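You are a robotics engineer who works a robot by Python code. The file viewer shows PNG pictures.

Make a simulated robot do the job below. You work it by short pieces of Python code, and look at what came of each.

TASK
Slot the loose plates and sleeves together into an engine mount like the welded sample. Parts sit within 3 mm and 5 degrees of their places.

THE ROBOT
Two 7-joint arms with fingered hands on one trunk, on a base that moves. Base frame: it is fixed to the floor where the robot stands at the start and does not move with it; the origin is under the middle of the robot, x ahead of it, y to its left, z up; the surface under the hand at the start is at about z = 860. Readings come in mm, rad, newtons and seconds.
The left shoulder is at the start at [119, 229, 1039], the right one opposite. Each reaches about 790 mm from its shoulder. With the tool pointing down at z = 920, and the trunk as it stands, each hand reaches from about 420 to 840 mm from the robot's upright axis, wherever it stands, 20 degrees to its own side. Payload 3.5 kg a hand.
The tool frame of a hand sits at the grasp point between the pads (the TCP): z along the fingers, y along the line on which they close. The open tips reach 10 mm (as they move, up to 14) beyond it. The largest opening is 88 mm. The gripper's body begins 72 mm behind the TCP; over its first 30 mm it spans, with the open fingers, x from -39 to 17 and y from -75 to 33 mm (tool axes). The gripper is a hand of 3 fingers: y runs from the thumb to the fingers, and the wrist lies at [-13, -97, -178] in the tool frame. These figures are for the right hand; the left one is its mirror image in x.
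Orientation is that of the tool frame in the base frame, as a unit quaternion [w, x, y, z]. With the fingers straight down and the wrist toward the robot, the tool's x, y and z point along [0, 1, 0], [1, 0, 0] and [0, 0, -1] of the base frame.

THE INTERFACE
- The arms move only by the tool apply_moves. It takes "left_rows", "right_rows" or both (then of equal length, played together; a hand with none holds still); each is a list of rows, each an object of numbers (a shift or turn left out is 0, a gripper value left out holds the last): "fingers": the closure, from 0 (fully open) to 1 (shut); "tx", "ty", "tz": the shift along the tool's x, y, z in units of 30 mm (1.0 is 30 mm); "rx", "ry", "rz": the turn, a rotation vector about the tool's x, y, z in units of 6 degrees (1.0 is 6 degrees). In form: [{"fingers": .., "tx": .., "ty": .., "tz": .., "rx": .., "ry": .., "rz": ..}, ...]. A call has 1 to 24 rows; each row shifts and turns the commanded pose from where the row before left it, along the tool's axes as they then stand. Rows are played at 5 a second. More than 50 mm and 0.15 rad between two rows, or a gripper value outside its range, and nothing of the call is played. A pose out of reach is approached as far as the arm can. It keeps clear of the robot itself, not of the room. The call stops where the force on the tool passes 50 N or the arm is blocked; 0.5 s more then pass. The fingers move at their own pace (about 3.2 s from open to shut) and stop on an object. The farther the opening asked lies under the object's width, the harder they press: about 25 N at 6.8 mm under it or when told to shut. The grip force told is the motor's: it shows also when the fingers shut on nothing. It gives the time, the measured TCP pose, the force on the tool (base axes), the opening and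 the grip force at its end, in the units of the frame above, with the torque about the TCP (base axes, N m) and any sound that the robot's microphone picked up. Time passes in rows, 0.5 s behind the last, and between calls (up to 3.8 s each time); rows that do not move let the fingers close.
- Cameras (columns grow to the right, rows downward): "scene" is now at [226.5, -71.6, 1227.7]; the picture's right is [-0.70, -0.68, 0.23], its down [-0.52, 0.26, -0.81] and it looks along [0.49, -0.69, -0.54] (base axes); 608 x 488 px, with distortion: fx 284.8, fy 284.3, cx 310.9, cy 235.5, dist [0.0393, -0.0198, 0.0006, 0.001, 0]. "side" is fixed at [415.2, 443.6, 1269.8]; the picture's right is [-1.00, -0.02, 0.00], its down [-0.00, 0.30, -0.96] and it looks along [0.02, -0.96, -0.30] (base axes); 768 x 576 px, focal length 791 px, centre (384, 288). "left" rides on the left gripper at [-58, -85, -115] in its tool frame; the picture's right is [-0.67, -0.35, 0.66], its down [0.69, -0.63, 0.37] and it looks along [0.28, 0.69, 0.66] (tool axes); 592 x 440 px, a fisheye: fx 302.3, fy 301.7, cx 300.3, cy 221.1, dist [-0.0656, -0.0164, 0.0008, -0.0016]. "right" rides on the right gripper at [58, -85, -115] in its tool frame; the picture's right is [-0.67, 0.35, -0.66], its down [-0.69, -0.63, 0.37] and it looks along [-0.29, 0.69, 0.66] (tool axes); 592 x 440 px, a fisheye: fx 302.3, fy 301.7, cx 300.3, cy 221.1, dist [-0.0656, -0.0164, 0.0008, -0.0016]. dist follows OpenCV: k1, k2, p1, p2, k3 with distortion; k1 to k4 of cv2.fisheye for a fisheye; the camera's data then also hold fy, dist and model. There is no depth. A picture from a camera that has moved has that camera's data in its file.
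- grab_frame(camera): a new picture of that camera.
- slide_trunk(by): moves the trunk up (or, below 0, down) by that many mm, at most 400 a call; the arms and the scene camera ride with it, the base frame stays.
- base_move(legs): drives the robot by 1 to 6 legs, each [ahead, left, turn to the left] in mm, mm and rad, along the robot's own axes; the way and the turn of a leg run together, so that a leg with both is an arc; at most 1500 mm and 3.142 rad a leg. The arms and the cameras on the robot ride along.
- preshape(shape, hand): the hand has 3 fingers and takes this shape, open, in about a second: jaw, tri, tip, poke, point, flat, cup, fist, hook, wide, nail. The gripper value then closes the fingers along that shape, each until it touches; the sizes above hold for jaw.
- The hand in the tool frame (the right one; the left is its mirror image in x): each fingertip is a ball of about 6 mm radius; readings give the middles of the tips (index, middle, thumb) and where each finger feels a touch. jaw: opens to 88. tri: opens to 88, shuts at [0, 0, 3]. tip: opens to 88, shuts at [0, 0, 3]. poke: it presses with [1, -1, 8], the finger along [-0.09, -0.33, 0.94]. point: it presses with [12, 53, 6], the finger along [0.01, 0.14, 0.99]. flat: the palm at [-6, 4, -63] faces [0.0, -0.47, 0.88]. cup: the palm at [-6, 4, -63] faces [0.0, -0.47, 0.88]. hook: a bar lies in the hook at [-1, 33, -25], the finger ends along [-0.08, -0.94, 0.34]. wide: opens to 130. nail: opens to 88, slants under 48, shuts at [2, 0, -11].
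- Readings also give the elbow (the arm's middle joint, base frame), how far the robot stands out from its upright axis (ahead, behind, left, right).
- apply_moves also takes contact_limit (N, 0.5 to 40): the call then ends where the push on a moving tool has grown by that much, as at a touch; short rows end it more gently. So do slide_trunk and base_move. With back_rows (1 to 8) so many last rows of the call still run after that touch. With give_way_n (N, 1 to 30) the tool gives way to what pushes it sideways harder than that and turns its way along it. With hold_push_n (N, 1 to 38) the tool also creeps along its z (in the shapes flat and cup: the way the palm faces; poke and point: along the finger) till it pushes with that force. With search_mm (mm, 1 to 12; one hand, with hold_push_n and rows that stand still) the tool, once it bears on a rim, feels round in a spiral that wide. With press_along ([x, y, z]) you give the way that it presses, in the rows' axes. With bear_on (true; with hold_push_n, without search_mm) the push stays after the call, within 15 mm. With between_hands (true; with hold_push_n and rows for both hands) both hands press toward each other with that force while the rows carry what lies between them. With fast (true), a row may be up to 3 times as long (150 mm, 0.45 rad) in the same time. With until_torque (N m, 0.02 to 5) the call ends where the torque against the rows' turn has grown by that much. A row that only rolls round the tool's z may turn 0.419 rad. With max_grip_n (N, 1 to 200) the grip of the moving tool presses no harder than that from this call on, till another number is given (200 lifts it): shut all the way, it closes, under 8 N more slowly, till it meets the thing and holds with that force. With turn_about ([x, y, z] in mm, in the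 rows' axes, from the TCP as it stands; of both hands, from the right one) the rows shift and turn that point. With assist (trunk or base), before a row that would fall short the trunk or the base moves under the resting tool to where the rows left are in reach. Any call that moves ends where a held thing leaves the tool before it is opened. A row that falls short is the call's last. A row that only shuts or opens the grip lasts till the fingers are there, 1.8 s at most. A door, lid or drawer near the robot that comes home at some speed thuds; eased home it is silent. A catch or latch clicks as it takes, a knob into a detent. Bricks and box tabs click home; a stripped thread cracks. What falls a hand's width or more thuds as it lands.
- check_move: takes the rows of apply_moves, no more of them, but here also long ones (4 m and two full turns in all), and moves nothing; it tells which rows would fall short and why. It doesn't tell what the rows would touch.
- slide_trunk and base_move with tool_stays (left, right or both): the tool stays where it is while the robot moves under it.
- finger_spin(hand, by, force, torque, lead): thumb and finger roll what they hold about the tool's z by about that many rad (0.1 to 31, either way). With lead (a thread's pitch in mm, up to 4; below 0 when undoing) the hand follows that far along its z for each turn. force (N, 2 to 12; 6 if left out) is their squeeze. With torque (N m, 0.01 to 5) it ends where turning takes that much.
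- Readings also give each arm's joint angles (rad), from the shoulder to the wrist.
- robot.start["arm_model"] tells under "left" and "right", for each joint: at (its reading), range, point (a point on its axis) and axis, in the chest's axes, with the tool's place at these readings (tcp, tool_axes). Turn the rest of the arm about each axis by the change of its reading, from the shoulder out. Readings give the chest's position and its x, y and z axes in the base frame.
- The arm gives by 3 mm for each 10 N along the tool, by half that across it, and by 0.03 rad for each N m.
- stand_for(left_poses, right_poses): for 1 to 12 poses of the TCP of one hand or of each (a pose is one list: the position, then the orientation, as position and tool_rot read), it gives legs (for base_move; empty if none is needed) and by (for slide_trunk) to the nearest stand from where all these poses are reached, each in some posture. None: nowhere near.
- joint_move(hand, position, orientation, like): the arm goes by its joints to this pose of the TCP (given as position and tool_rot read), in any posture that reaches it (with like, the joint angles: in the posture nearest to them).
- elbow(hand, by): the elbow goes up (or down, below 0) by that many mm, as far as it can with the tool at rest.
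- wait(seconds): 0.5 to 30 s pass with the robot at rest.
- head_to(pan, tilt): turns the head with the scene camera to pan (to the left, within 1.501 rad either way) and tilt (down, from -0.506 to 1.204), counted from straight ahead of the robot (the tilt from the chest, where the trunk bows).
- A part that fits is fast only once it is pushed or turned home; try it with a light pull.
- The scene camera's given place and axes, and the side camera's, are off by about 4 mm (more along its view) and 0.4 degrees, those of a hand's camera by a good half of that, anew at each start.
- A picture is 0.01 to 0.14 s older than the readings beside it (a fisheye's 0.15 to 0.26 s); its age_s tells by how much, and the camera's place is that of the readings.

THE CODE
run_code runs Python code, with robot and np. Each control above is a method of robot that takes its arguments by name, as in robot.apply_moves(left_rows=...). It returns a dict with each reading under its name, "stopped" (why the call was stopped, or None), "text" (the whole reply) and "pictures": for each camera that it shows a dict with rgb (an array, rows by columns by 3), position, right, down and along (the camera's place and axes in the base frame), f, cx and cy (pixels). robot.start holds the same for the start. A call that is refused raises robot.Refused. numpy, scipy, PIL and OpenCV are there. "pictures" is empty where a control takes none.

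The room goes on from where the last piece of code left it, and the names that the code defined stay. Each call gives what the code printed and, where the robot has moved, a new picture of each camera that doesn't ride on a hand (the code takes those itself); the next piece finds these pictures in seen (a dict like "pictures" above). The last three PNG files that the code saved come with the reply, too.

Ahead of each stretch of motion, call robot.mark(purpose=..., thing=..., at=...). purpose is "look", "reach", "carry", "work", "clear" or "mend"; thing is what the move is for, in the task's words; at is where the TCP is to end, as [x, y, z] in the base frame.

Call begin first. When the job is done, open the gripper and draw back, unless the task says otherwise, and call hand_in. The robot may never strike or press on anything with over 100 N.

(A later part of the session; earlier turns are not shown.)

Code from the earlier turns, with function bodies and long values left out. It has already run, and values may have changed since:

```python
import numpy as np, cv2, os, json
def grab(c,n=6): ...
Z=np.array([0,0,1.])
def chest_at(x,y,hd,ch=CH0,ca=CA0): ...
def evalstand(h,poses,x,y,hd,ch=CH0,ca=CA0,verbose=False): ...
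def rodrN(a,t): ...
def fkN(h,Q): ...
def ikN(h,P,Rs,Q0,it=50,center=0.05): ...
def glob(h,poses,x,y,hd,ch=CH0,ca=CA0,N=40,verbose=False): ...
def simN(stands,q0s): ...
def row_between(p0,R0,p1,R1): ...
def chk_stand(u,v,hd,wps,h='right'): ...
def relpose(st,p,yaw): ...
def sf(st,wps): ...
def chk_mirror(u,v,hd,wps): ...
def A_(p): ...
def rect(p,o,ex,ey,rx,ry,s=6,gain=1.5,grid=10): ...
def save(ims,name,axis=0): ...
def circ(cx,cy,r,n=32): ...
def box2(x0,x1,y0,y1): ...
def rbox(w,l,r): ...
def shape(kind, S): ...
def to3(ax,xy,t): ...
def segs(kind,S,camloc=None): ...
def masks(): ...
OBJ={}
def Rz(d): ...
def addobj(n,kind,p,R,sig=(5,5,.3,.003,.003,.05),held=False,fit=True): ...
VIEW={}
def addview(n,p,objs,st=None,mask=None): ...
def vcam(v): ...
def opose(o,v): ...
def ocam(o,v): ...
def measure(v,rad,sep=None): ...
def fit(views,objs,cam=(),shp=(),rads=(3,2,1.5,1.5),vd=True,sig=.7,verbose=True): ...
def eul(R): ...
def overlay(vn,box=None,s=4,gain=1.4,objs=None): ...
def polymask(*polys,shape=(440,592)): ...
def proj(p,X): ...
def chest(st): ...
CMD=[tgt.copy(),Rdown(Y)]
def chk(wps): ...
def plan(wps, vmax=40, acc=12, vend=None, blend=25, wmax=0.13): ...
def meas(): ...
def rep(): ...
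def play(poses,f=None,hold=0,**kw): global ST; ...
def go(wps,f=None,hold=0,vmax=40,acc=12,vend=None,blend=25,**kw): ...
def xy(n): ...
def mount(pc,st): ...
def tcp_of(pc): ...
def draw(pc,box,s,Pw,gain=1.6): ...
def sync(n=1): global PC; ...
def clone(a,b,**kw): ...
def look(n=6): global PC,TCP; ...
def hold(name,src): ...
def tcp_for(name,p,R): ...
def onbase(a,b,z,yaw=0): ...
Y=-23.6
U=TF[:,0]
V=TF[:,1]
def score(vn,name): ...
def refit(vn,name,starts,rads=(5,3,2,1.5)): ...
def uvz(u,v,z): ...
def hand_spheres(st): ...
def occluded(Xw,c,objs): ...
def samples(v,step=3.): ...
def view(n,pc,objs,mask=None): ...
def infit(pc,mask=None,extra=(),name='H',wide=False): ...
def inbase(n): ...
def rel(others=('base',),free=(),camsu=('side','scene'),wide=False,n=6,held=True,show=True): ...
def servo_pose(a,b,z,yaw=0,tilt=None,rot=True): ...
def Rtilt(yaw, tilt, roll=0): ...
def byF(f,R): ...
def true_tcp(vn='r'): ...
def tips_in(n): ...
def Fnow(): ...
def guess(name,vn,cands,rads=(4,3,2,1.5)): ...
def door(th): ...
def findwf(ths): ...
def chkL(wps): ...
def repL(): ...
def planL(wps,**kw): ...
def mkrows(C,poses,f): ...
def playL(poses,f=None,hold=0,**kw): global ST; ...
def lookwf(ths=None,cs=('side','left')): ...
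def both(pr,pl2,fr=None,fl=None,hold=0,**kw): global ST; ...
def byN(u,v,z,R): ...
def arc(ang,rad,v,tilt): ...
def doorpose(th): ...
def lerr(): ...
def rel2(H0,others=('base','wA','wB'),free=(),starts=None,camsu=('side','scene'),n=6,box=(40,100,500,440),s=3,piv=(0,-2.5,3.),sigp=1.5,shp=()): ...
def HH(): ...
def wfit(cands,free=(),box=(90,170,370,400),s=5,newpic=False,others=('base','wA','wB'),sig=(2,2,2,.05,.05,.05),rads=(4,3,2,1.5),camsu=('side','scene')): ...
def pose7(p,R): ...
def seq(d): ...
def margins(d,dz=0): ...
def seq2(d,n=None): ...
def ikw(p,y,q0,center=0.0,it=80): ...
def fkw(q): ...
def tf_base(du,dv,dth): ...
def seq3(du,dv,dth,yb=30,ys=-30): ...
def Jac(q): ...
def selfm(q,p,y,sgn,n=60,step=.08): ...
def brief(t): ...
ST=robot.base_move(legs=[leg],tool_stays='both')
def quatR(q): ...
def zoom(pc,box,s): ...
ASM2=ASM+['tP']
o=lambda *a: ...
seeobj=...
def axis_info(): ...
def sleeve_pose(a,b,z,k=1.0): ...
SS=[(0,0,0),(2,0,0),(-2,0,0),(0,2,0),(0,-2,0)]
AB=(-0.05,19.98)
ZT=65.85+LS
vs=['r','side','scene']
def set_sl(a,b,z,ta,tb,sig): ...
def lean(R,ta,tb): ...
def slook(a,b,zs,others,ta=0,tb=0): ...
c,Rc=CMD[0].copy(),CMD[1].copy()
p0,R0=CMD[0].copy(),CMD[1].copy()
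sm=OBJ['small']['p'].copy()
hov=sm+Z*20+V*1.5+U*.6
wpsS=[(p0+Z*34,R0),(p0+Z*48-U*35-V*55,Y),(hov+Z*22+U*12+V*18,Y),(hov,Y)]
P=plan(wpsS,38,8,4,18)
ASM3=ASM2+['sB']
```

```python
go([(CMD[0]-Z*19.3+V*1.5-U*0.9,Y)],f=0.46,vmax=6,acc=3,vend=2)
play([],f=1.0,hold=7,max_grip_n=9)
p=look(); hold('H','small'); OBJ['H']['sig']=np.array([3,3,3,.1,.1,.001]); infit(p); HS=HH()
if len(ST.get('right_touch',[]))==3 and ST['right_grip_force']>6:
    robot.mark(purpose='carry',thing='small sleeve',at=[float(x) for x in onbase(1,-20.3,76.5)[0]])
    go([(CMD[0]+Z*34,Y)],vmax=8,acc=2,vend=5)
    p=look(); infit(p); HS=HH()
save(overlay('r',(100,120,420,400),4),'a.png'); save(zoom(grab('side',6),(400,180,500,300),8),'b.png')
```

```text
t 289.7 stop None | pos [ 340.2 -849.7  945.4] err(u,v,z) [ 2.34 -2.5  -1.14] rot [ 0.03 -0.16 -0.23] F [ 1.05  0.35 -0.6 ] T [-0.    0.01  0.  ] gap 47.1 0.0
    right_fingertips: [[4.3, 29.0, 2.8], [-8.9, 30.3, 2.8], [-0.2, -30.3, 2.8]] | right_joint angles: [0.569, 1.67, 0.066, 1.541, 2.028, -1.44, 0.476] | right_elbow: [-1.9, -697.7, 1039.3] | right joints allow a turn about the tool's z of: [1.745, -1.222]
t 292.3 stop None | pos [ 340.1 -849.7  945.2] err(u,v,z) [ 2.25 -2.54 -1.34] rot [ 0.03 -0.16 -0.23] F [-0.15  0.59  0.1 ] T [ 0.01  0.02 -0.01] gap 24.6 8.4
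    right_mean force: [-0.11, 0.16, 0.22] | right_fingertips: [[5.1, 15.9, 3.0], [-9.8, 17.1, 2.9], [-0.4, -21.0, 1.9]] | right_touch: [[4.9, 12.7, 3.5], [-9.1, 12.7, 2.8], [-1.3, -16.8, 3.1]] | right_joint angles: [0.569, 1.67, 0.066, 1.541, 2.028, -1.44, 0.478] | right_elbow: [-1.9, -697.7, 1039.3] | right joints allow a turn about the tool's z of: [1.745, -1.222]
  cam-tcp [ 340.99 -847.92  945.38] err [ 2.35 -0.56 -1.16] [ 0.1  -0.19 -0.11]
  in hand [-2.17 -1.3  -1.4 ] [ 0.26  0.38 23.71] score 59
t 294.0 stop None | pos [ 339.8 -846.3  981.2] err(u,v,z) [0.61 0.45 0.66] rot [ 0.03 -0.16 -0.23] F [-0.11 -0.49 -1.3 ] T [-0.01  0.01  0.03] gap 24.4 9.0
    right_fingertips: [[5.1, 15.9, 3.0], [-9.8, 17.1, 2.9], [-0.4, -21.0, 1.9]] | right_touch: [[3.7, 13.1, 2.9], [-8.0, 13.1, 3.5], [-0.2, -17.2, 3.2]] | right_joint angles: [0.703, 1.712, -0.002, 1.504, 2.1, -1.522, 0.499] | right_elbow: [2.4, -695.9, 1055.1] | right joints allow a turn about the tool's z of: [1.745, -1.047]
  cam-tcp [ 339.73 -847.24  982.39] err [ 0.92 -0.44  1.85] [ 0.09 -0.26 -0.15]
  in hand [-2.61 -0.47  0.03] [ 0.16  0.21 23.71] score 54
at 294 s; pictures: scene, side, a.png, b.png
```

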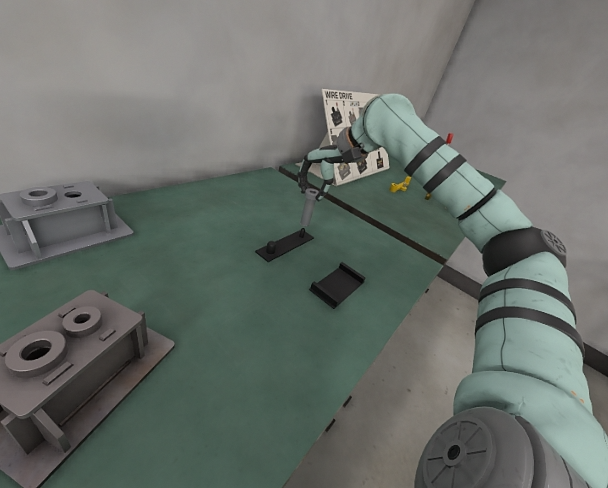

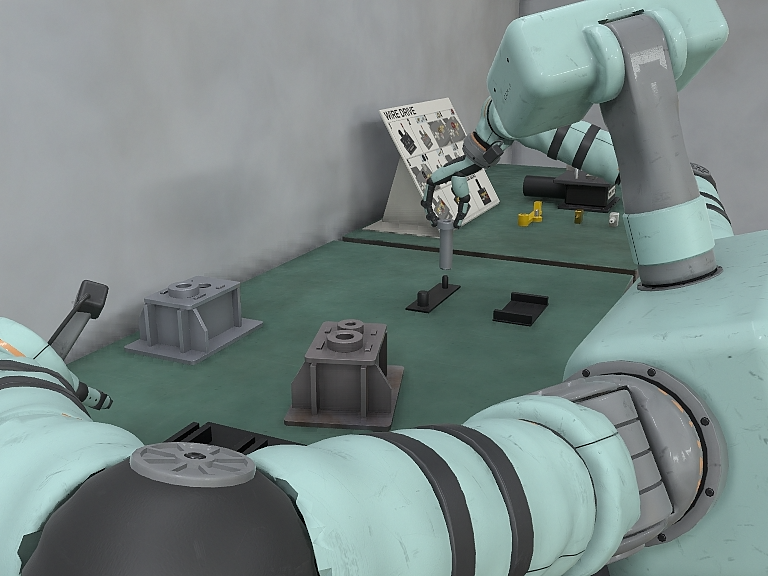

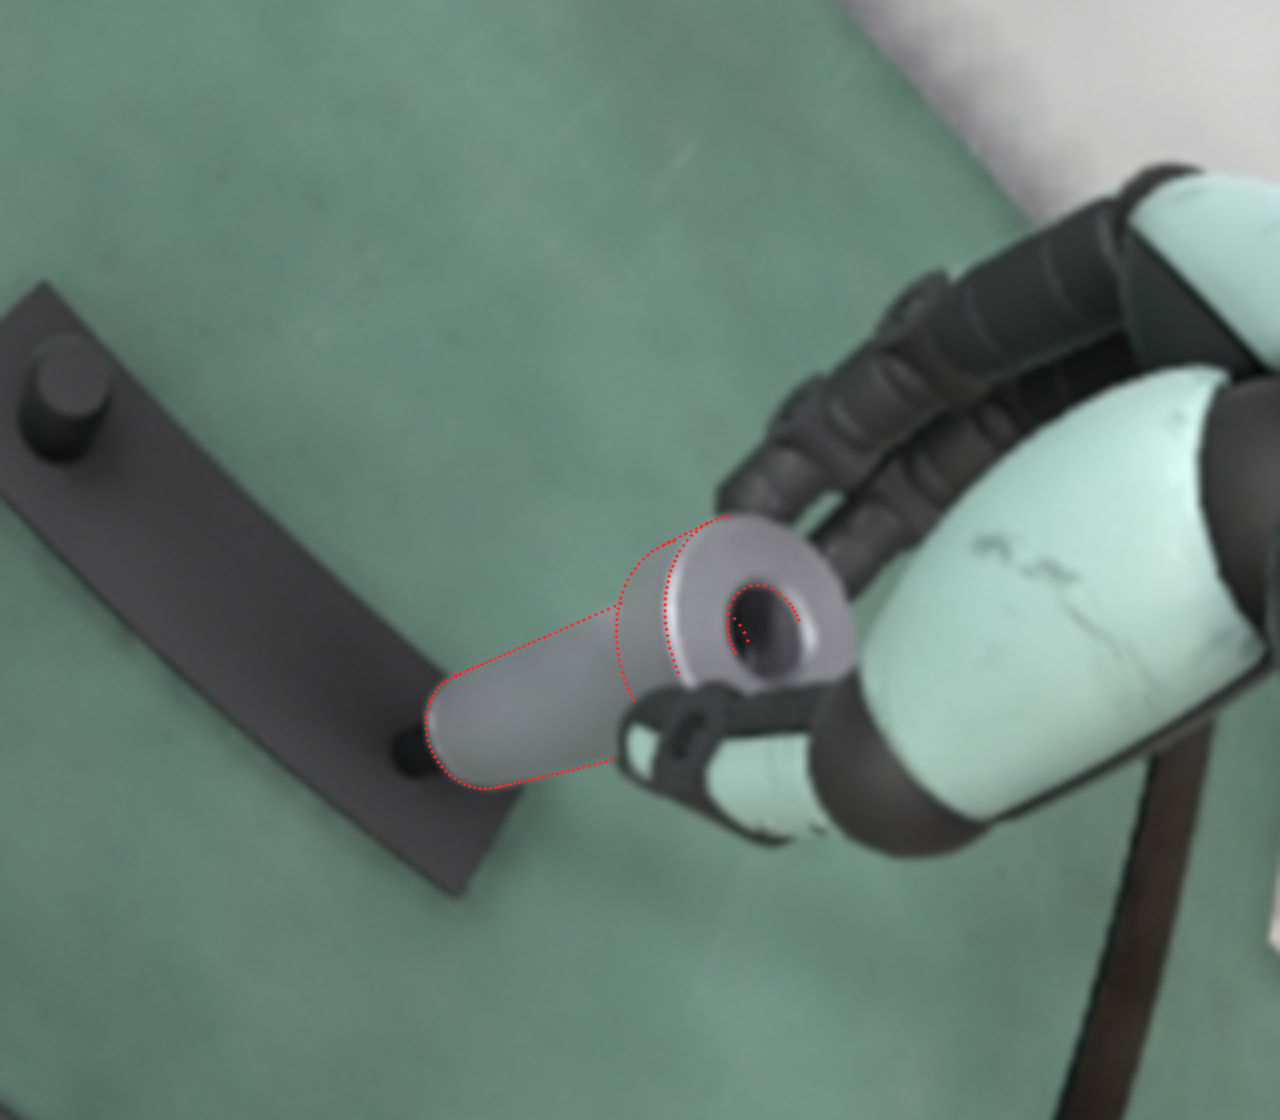

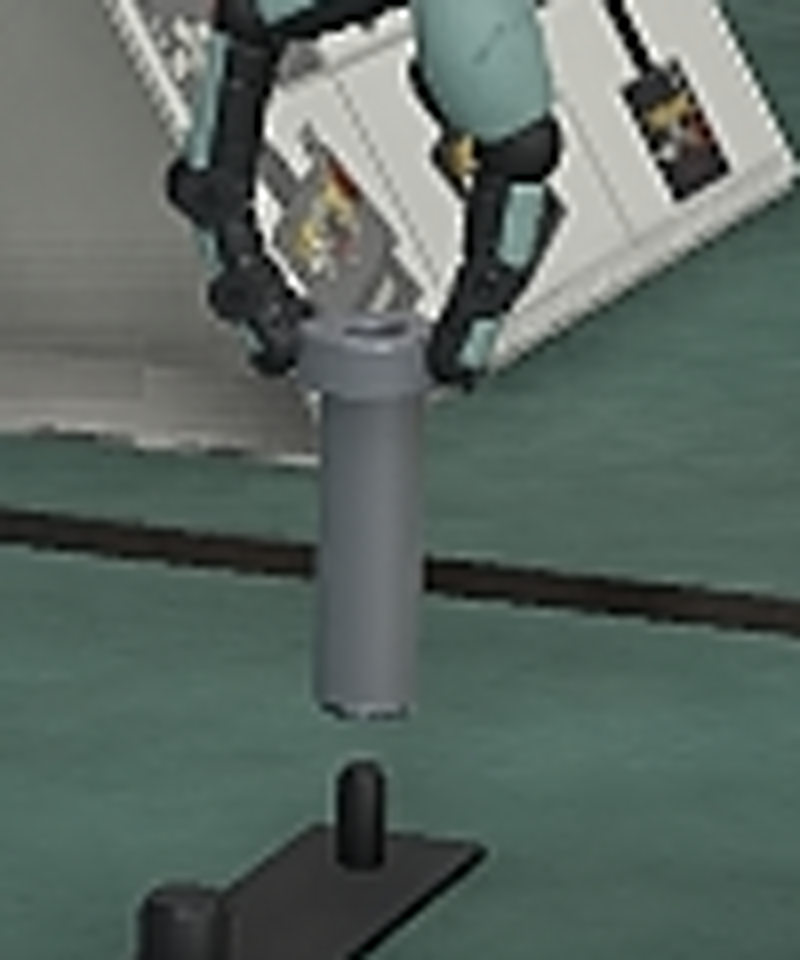

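```python
AS=(-0.15,-21.95)
pt=onbase(AS[0]+1.0,AS[1]+2.6,ZT+10.5)[0]
wps=[(CMD[0]+Z*22+U*18+V*22,Y),(pt+Z*9-U*85-V*115,Y),(pt+Z*7-U*18-V*24,Y),(pt,Y)]
P=plan(wps,28,4,3.5,60); r=chk(P[:23]+[(pt-Z*85,Y)]) if len(P)<=24 else chk(P[1::2]+[(pt-Z*85,Y)]); print(len(P),r)
if r.startswith('every'):
    play(P)
    rel2((np.array([-2.2,-1.2,-0.6]),HS[1]),others=ASM3,starts=SS,box=(60,100,400,440),s=4,piv=(0,0,3)); axis_info()
```

```text
22 every row is in reach
t 299.5 stop None | pos [ 699.9 -635.  1026. ] err(u,v,z) [ 1.92 -1.59  2.12] rot [-0.13 -0.19 -0.23] F [-0.04  0.09 -2.5 ] T [-0.03 -0.07 -0.01] gap 24.1 9.2
    right_fingertips: [[5.1, 15.9, 3.0], [-9.6, 16.4, 4.6], [-0.4, -21.0, 1.9]] | right_touch: [[4.0, 12.5, 3.2], [-8.3, 14.7, 4.1], [-1.3, -17.3, 3.2]] | right_joint angles: [1.995, 0.571, -0.735, 0.618, 1.468, -1.695, 0.833] | right_elbow: [338.0, -560.7, 1087.6] | right joints allow a turn about the tool's z of: [0.524, -0.349]
  cam-tcp [ 698.6  -634.14 1024.16] err [ 0.39 -1.32  0.28] [-0.19 -0.18  0.01]
   Hw [  0.6  -22.56 159.1 ] [ 1.84 -0.09 23.7 ] [11, 38, 31]
   in hand [-1.92 -0.66 -1.2 ] [ 2.09 -0.01 23.7 ] view d [-0.43 -3.54  0.13] [ 0.37 -0.02  0.01]
   top [  0.6  -22.56 159.1 ] tilt(a,b) [ 0.66 -1.72] bottom [ -0.34 -20.11  77.88] | axis at z63 [ -0.51 -19.67] at z0 [ -1.24 -17.77]
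at 300 s; pictures: scene, side, a.png, b.png
```

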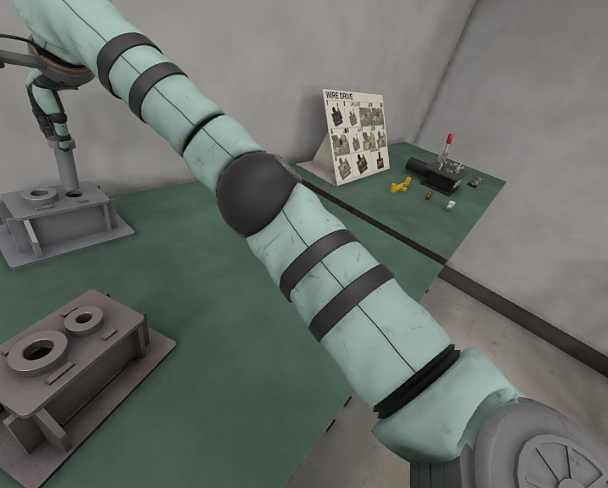

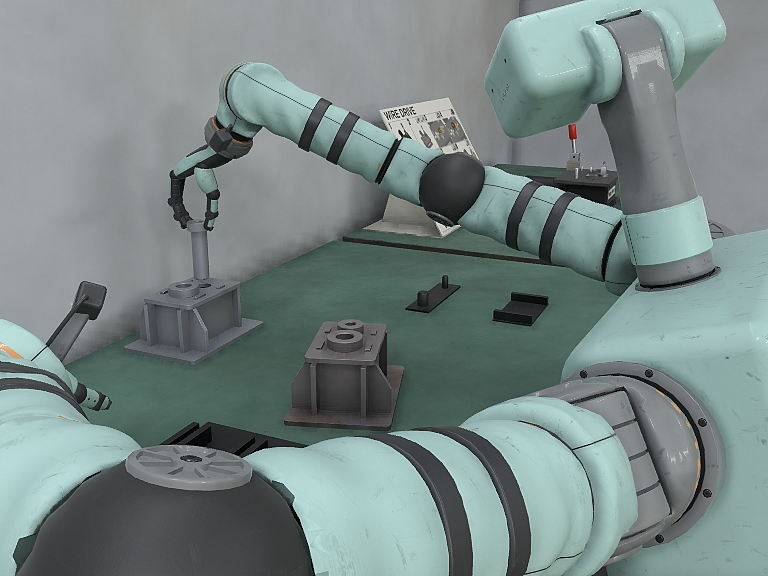

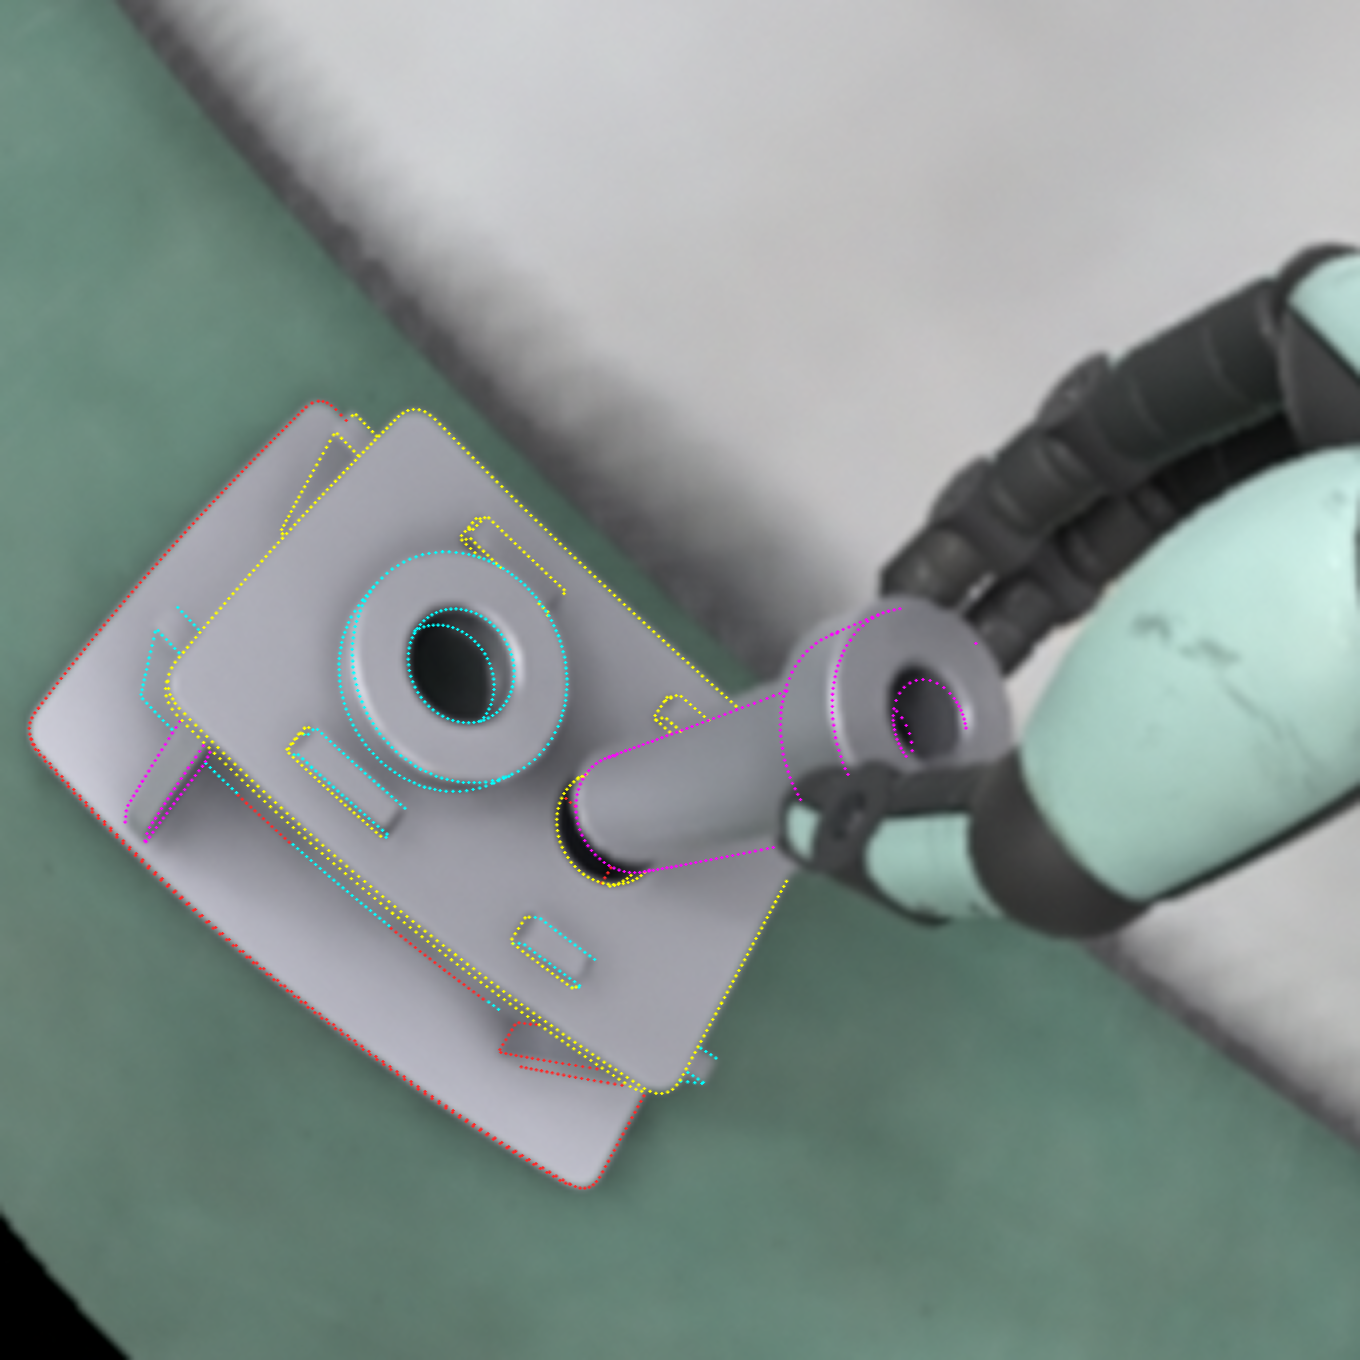

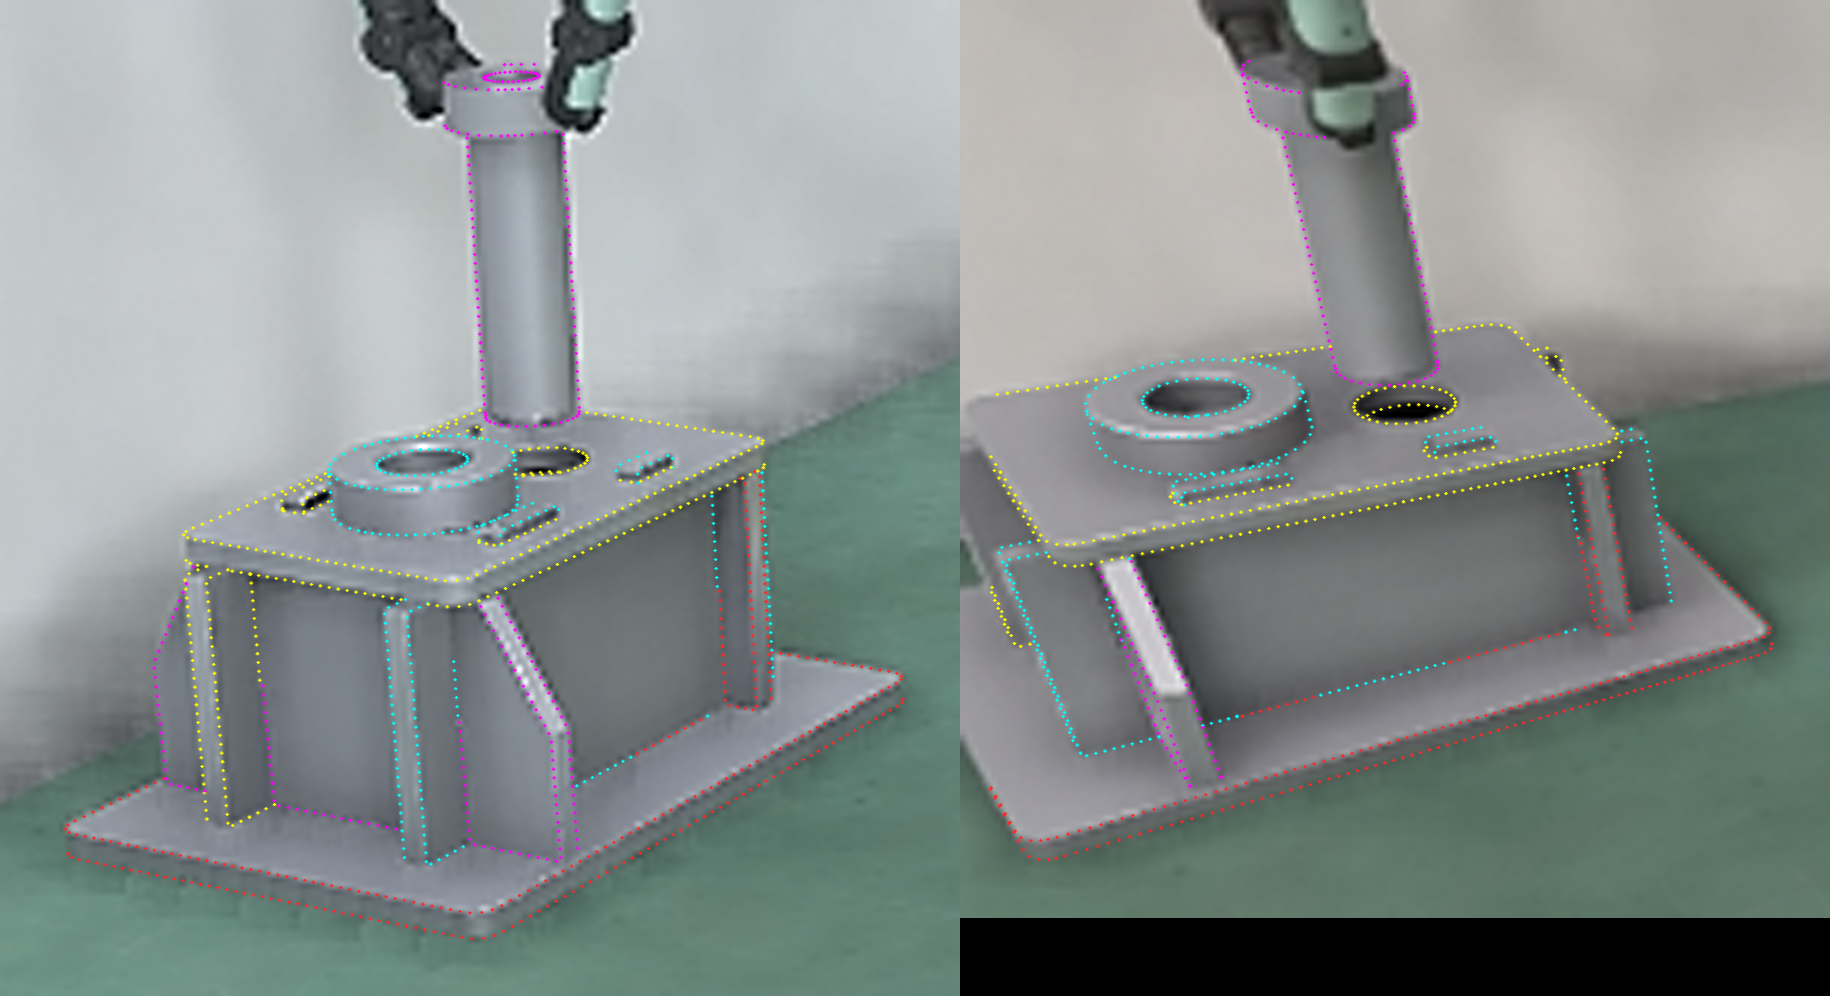

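```python
VIEW['r']['d']=np.zeros(6)
fit(vs,['Hw'],rads=(5,4,3,2,1.5,1.5)); print([round(score(v,'Hw')) for v in vs]); axis_info()
save(overlay('r',(60,180,340,420),5),'a.png')
```

```text
view r [-0.28 -2.86 -0.04] [ 0.27 -0.03 -0.13] {'base': (140, 0.24), 'wA': (16, 0.2), 'wB': (19, 0.23), 'cG': (7, 0.33), 'cP': (1, 1.37), 'tP': (81, 0.16), 'sB': (97, 0.29), 'Hw': (45, 0.33)}
view side [-0.01 -0.    0.  ] [-0.  0.  0.] {'base': (117, 0.14), 'wA': (32, 0.15), 'wB': (42, 0.16), 'cG': (62, 0.16), 'cP': (19, 0.23), 'tP': (88, 0.29), 'sB': (46, 0.23), 'Hw': (52, 0.24)}
view scene [-0.34  0.01 -0.2 ] [-0.01  0.08  0.08] {'base': (111, 0.19), 'wA': (6, 0.18), 'wB': (35, 0.28), 'cG': (16, 0.12), 'cP': (8, 0.12), 'tP': (100, 0.35), 'sB': (67, 0.21), 'Hw': (50, 0.28)}
obj Hw [ 698.11 -634.88 1025.5 ] [1.32 0.82 0.11] +- [0.3  0.31 0.36] [0.27 0.28 0.06]
[25, 31, 25]
   top [  1.11 -21.53 159.23] tilt(a,b) [ 1.29 -0.87] bottom [ -0.72 -20.29  78.  ] | axis at z63 [ -1.06 -20.06] at z0 [ -2.48 -19.1 ]
at 300 s; pictures: a.png
```

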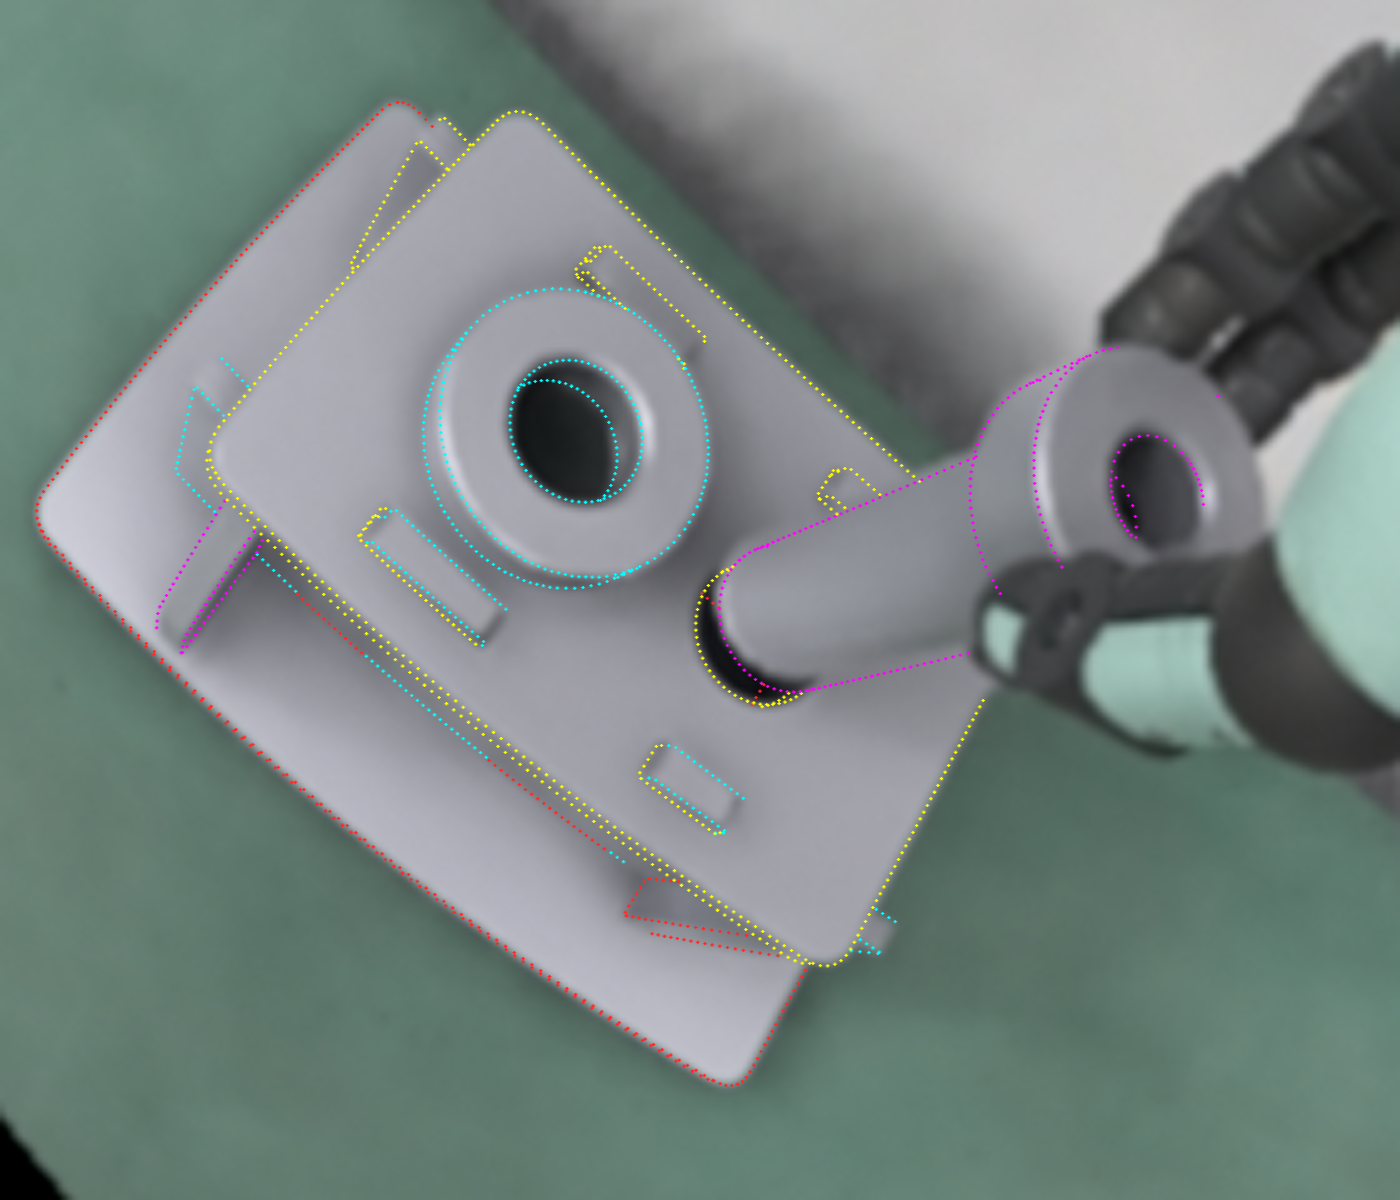

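```python
p=look(8); ob=ASM3+['Hw']
view('r',p,ob); VIEW['r']['sig']=np.r_[1.2,1.2,1.2,.004,.004,.004]
for cc in ('side','scene'): view(cc,grab(cc,8),ob); VIEW[cc]['sig']=np.r_[.5,.5,.5,.002,.002,.002]*(.4 if cc=='side' else 2)
OBJ['tP']['sig']=np.array([.6,.6,.3,.003,.003,.01]); OBJ['sB']['sig']=np.array([.6,.6,.4,.003,.003,1e-4])
fit(vs,['Hw','tP','sB'],rads=(4,4,3,2,1.5,1.5)); print([round(score(v,'Hw')) for v in vs]); axis_info()
for n in ('tP','sB'): print(n,*inbase(n))
save(overlay('r',(60,180,340,420),5),'a.png'); save([overlay(c,s=6) for c in ('side','scene')],'b.png',1)
OBJ['H']['p'],OBJ['H']['R']=np.array([-2.2,-1.2,-0.6]),HS[1].copy(); keep=VIEW['r']; infit(p); VIEW['r']=keep
```

```text
cam-tcp [ 698.6  -634.14 1024.16] err [ 0.39 -1.32  0.28] [-0.19 -0.18  0.01]
view r [ 0.31 -1.58 -0.54] [ 0.02 -0.02 -0.23] {'base': (146, 0.23), 'wA': (17, 0.25), 'wB': (25, 0.26), 'cG': (7, 0.7), 'cP': (1, 0.68), 'tP': (83, 0.08), 'sB': (97, 0.2), 'Hw': (53, 0.26)}
view side [-0.01 -0.01 -0.01] [-0.  0.  0.] {'base': (117, 0.13), 'wA': (33, 0.16), 'wB': (43, 0.15), 'cG': (61, 0.16), 'cP': (19, 0.22), 'tP': (87, 0.25), 'sB': (45, 0.26), 'Hw': (52, 0.18)}
view scene [-0.29 -0.   -0.37] [0.   0.06 0.06] {'base': (111, 0.17), 'wA': (6, 0.14), 'wB': (35, 0.28), 'cG': (16, 0.21), 'cP': (8, 0.06), 'tP': (100, 0.33), 'sB': (65, 0.29), 'Hw': (46, 0.16)}
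obj Hw [ 697.76 -635.46 1025.41] [1.67 0.28 0.12] +- [0.32 0.39 0.36] [0.28 0.31 0.06]
obj tP [ 705.56 -615.27  932.06] [  0.06   0.02 -23.64] +- [0.16 0.19 0.16] [0.12 0.13 0.2 ]
obj sB [ 713.57 -596.84  943.67] [-0.04 -0.03  0.  ] +- [0.17 0.2  0.21] [0.17 0.17 0.01]
[26, 35, 30]
   top [  1.01 -22.2  159.15] tilt(a,b) [ 0.94 -1.41] bottom [ -0.31 -20.2   77.92] | axis at z63 [ -0.56 -19.83] at z0 [ -1.59 -18.28]
tP [ 0.07 -0.59 65.79] [ 0.06  0.03 -0.06]
sB [ 0.04 19.51 77.4 ] [-0.05 -0.02 23.59]
  in hand [-2.81 -0.34  0.52] [ 2.24 -0.23 26.71] score 49
at 300 s; pictures: a.png, b.png
```

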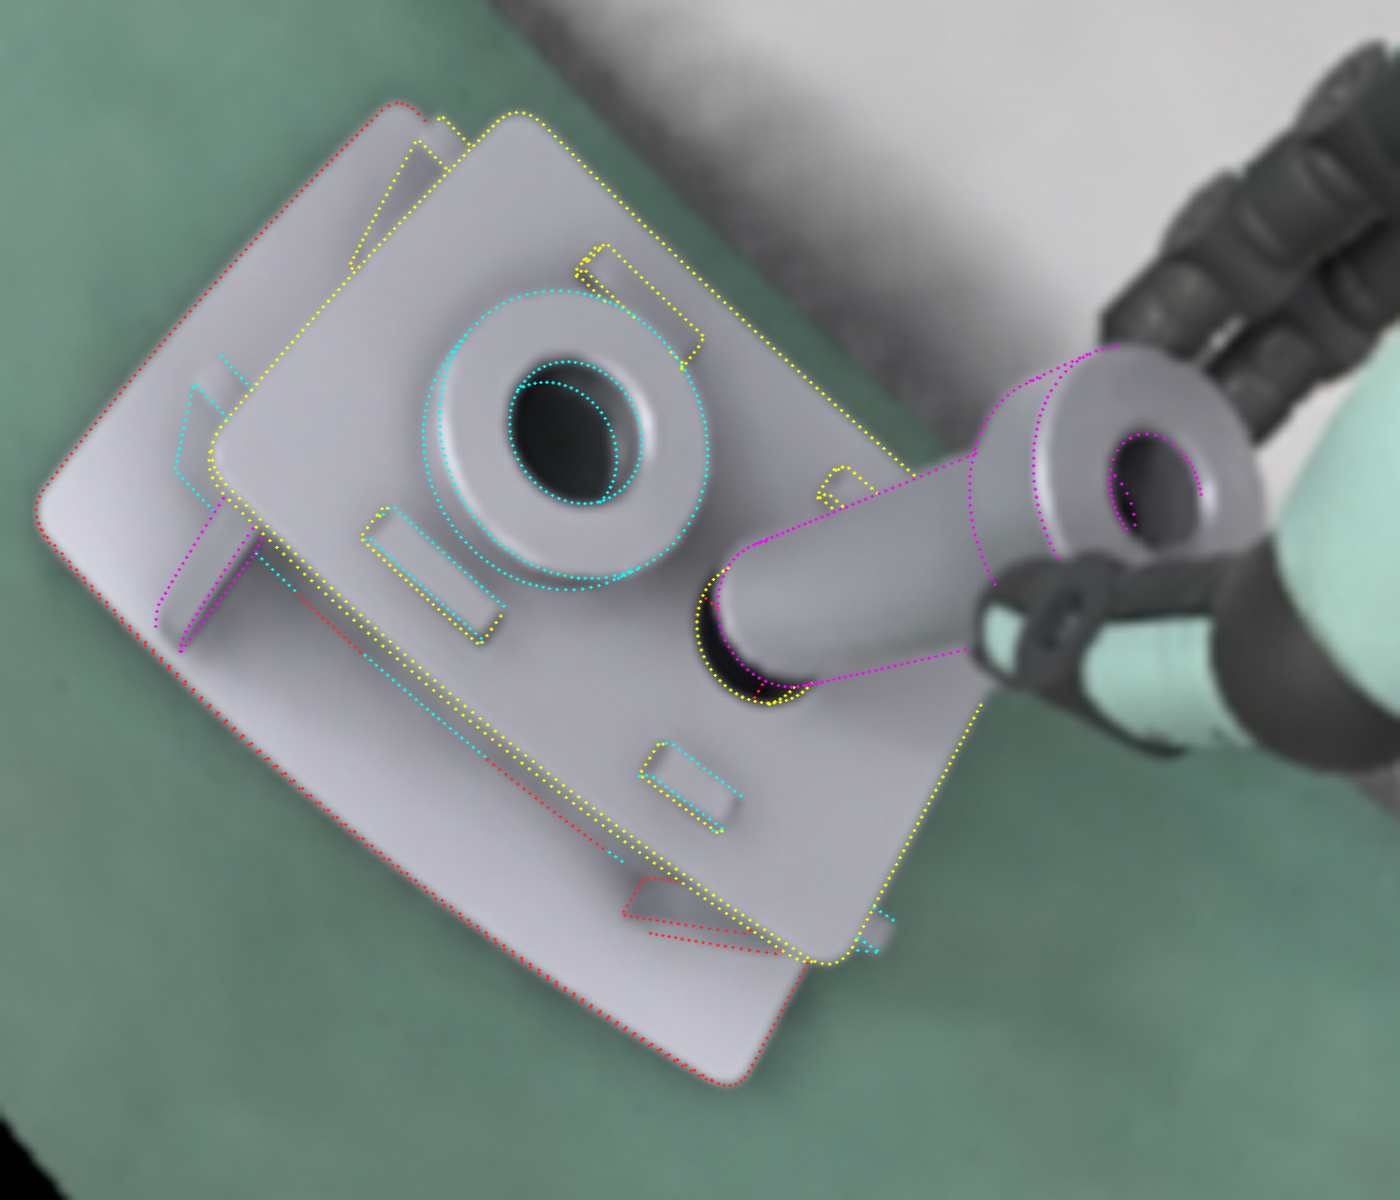

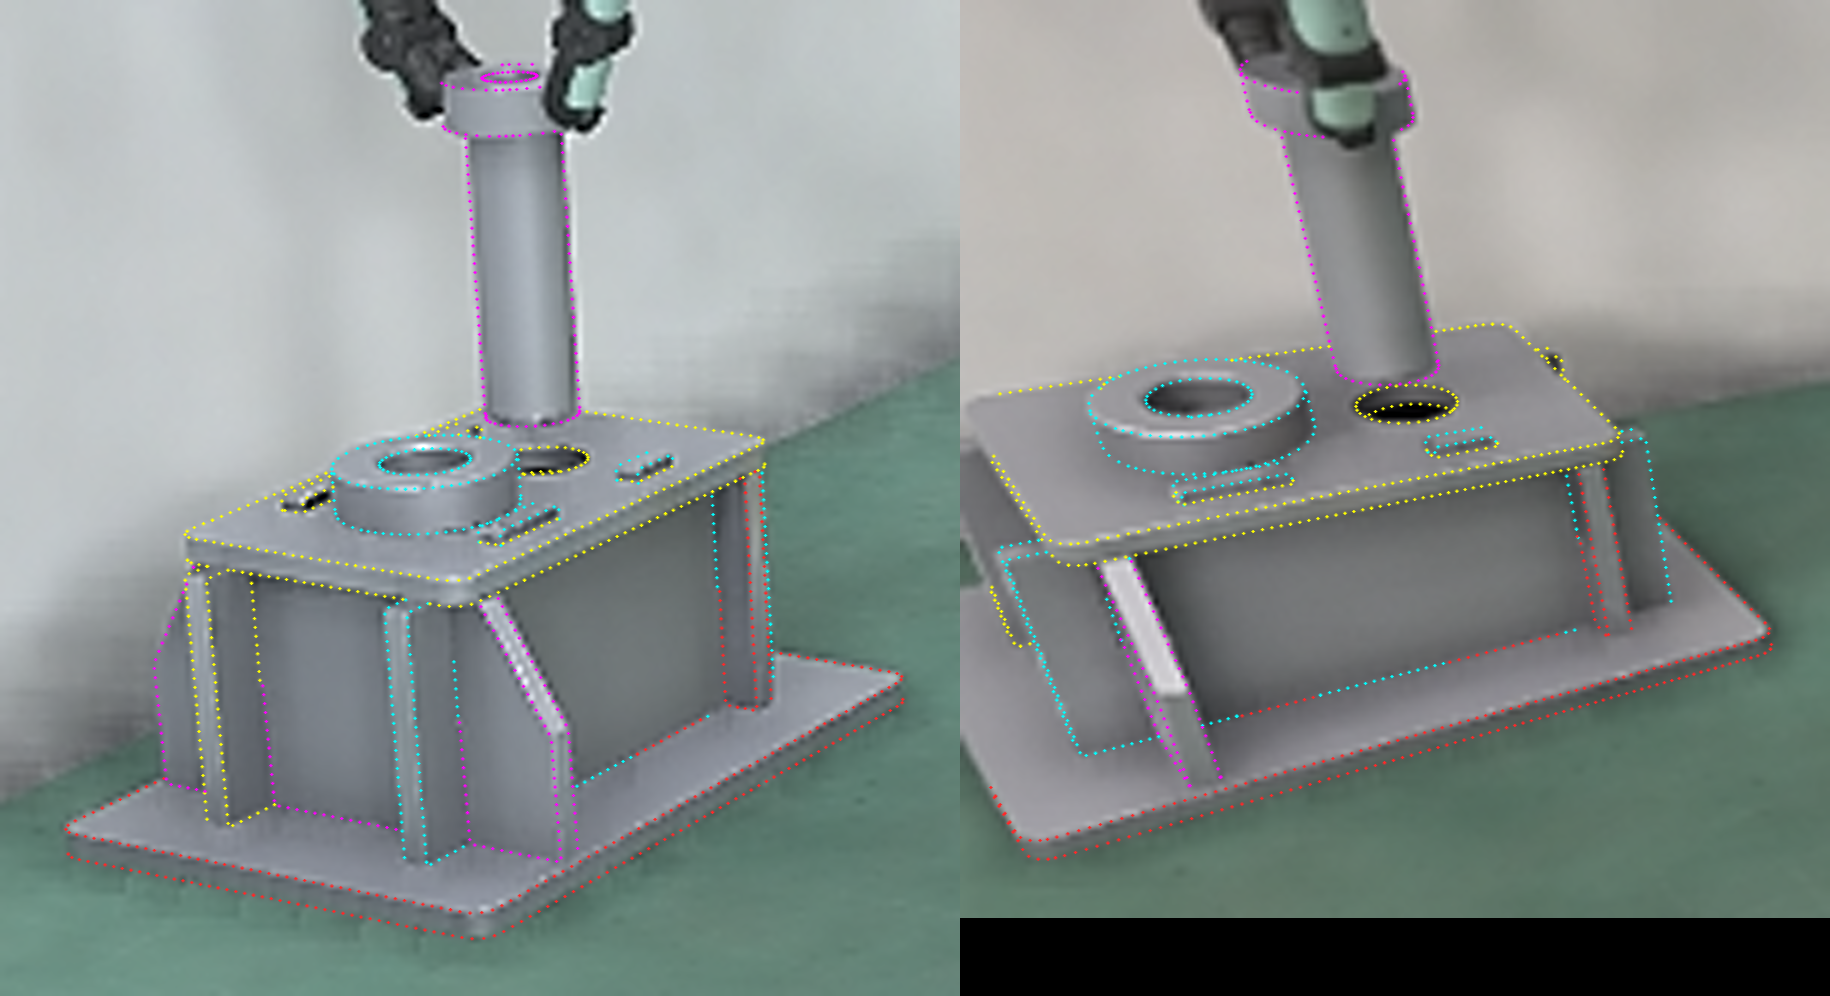

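```python
addobj('tP','top',*onbase(0,-0.3,65.8,-0.1),(.3,.3,.2,.003,.003,.005)); addobj('sB','big',onbase(0.1,19.8,77.35)[0],np.eye(3),(.3,.3,.3,.003,.003,1e-4))
AS=(0.0,-22.2)
set_sl(0.7,-22.7,159.15,0.7,-1.8,(1,1,1,.01,.01,1e-4))
go([sleeve_pose(*AS,ZT+2.2)],vmax=5,acc=2,vend=1.5,hold=3)
def smeasure(z0,others=ASM3):
    p=look(6); infit(p,extra=others); h=OBJ['H']; t=np.degrees(OBJ['base']['R'].T@CMD[1]@h['R'][:,2])[:2]; print('   tilt by hand cam',t)
    save(overlay('r',(60,180,340,420),5,objs=['H']),'a.png')
    set_sl(*AS,z0,*t,(2,2,1.5,.008,.008,1e-4)); ob=list(others)+['Hw']; v2=['side','scene']
    for cc in v2: view(cc,grab(cc,8),ob); VIEW[cc]['sig']=np.r_[.5,.5,.5,.002,.002,.002]*(.4 if cc=='side' else 1.5)
    fit(v2,['Hw'],rads=(3,3,2,1.5,1.5),verbose=False); print([round(score(v,'Hw')) for v in v2])
    save([overlay(c,s=6) for c in v2],'b.png',1); return axis_info()
pz,az=smeasure(ZT+2.2)
```

```text
t 301.2 stop None | pos [ 698.7 -632.8 1015. ] err(u,v,z) [ 0.65 -0.5   1.02] rot [ 0.02  0.09 -0.07] F [ 0.34  0.48 -2.1 ] T [-0.02  0.01 -0.01] gap 24.1 9.1
    right_mean force: [0.03, 0.35, -1.75] | right_fingertips: [[5.1, 15.9, 3.0], [-9.6, 16.4, 4.6], [-0.4, -21.0, 1.9]] | right_touch: [[3.9, 12.8, 3.0], [-7.8, 12.6, 4.2], [-1.4, -17.0, 3.1]] | right_joint angles: [1.96, 0.585, -0.747, 0.695, 1.45, -1.703, 0.873] | right_elbow: [338.4, -568.3, 1079.2] | right joints allow a turn about the tool's z of: [0.524, -0.524]
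  cam-tcp [ 698.83 -634.08 1014.59] err [ 1.27 -1.62  0.61] [ 0.03  0.13 -0.09]
  in hand [-2.93 -0.04  0.91] [ 2.37 -0.49 29.71] score 37
   tilt by hand cam [ 0.05 -0.5 ]
[30, 30]
   top [ -0.68 -20.59 148.89] tilt(a,b) [ 0.14 -0.53] bottom [ -0.87 -19.84  67.63] | axis at z63 [ -0.88 -19.8 ] at z0 [ -1.03 -19.22]
at 301 s; pictures: scene, side, a.png, b.png
```

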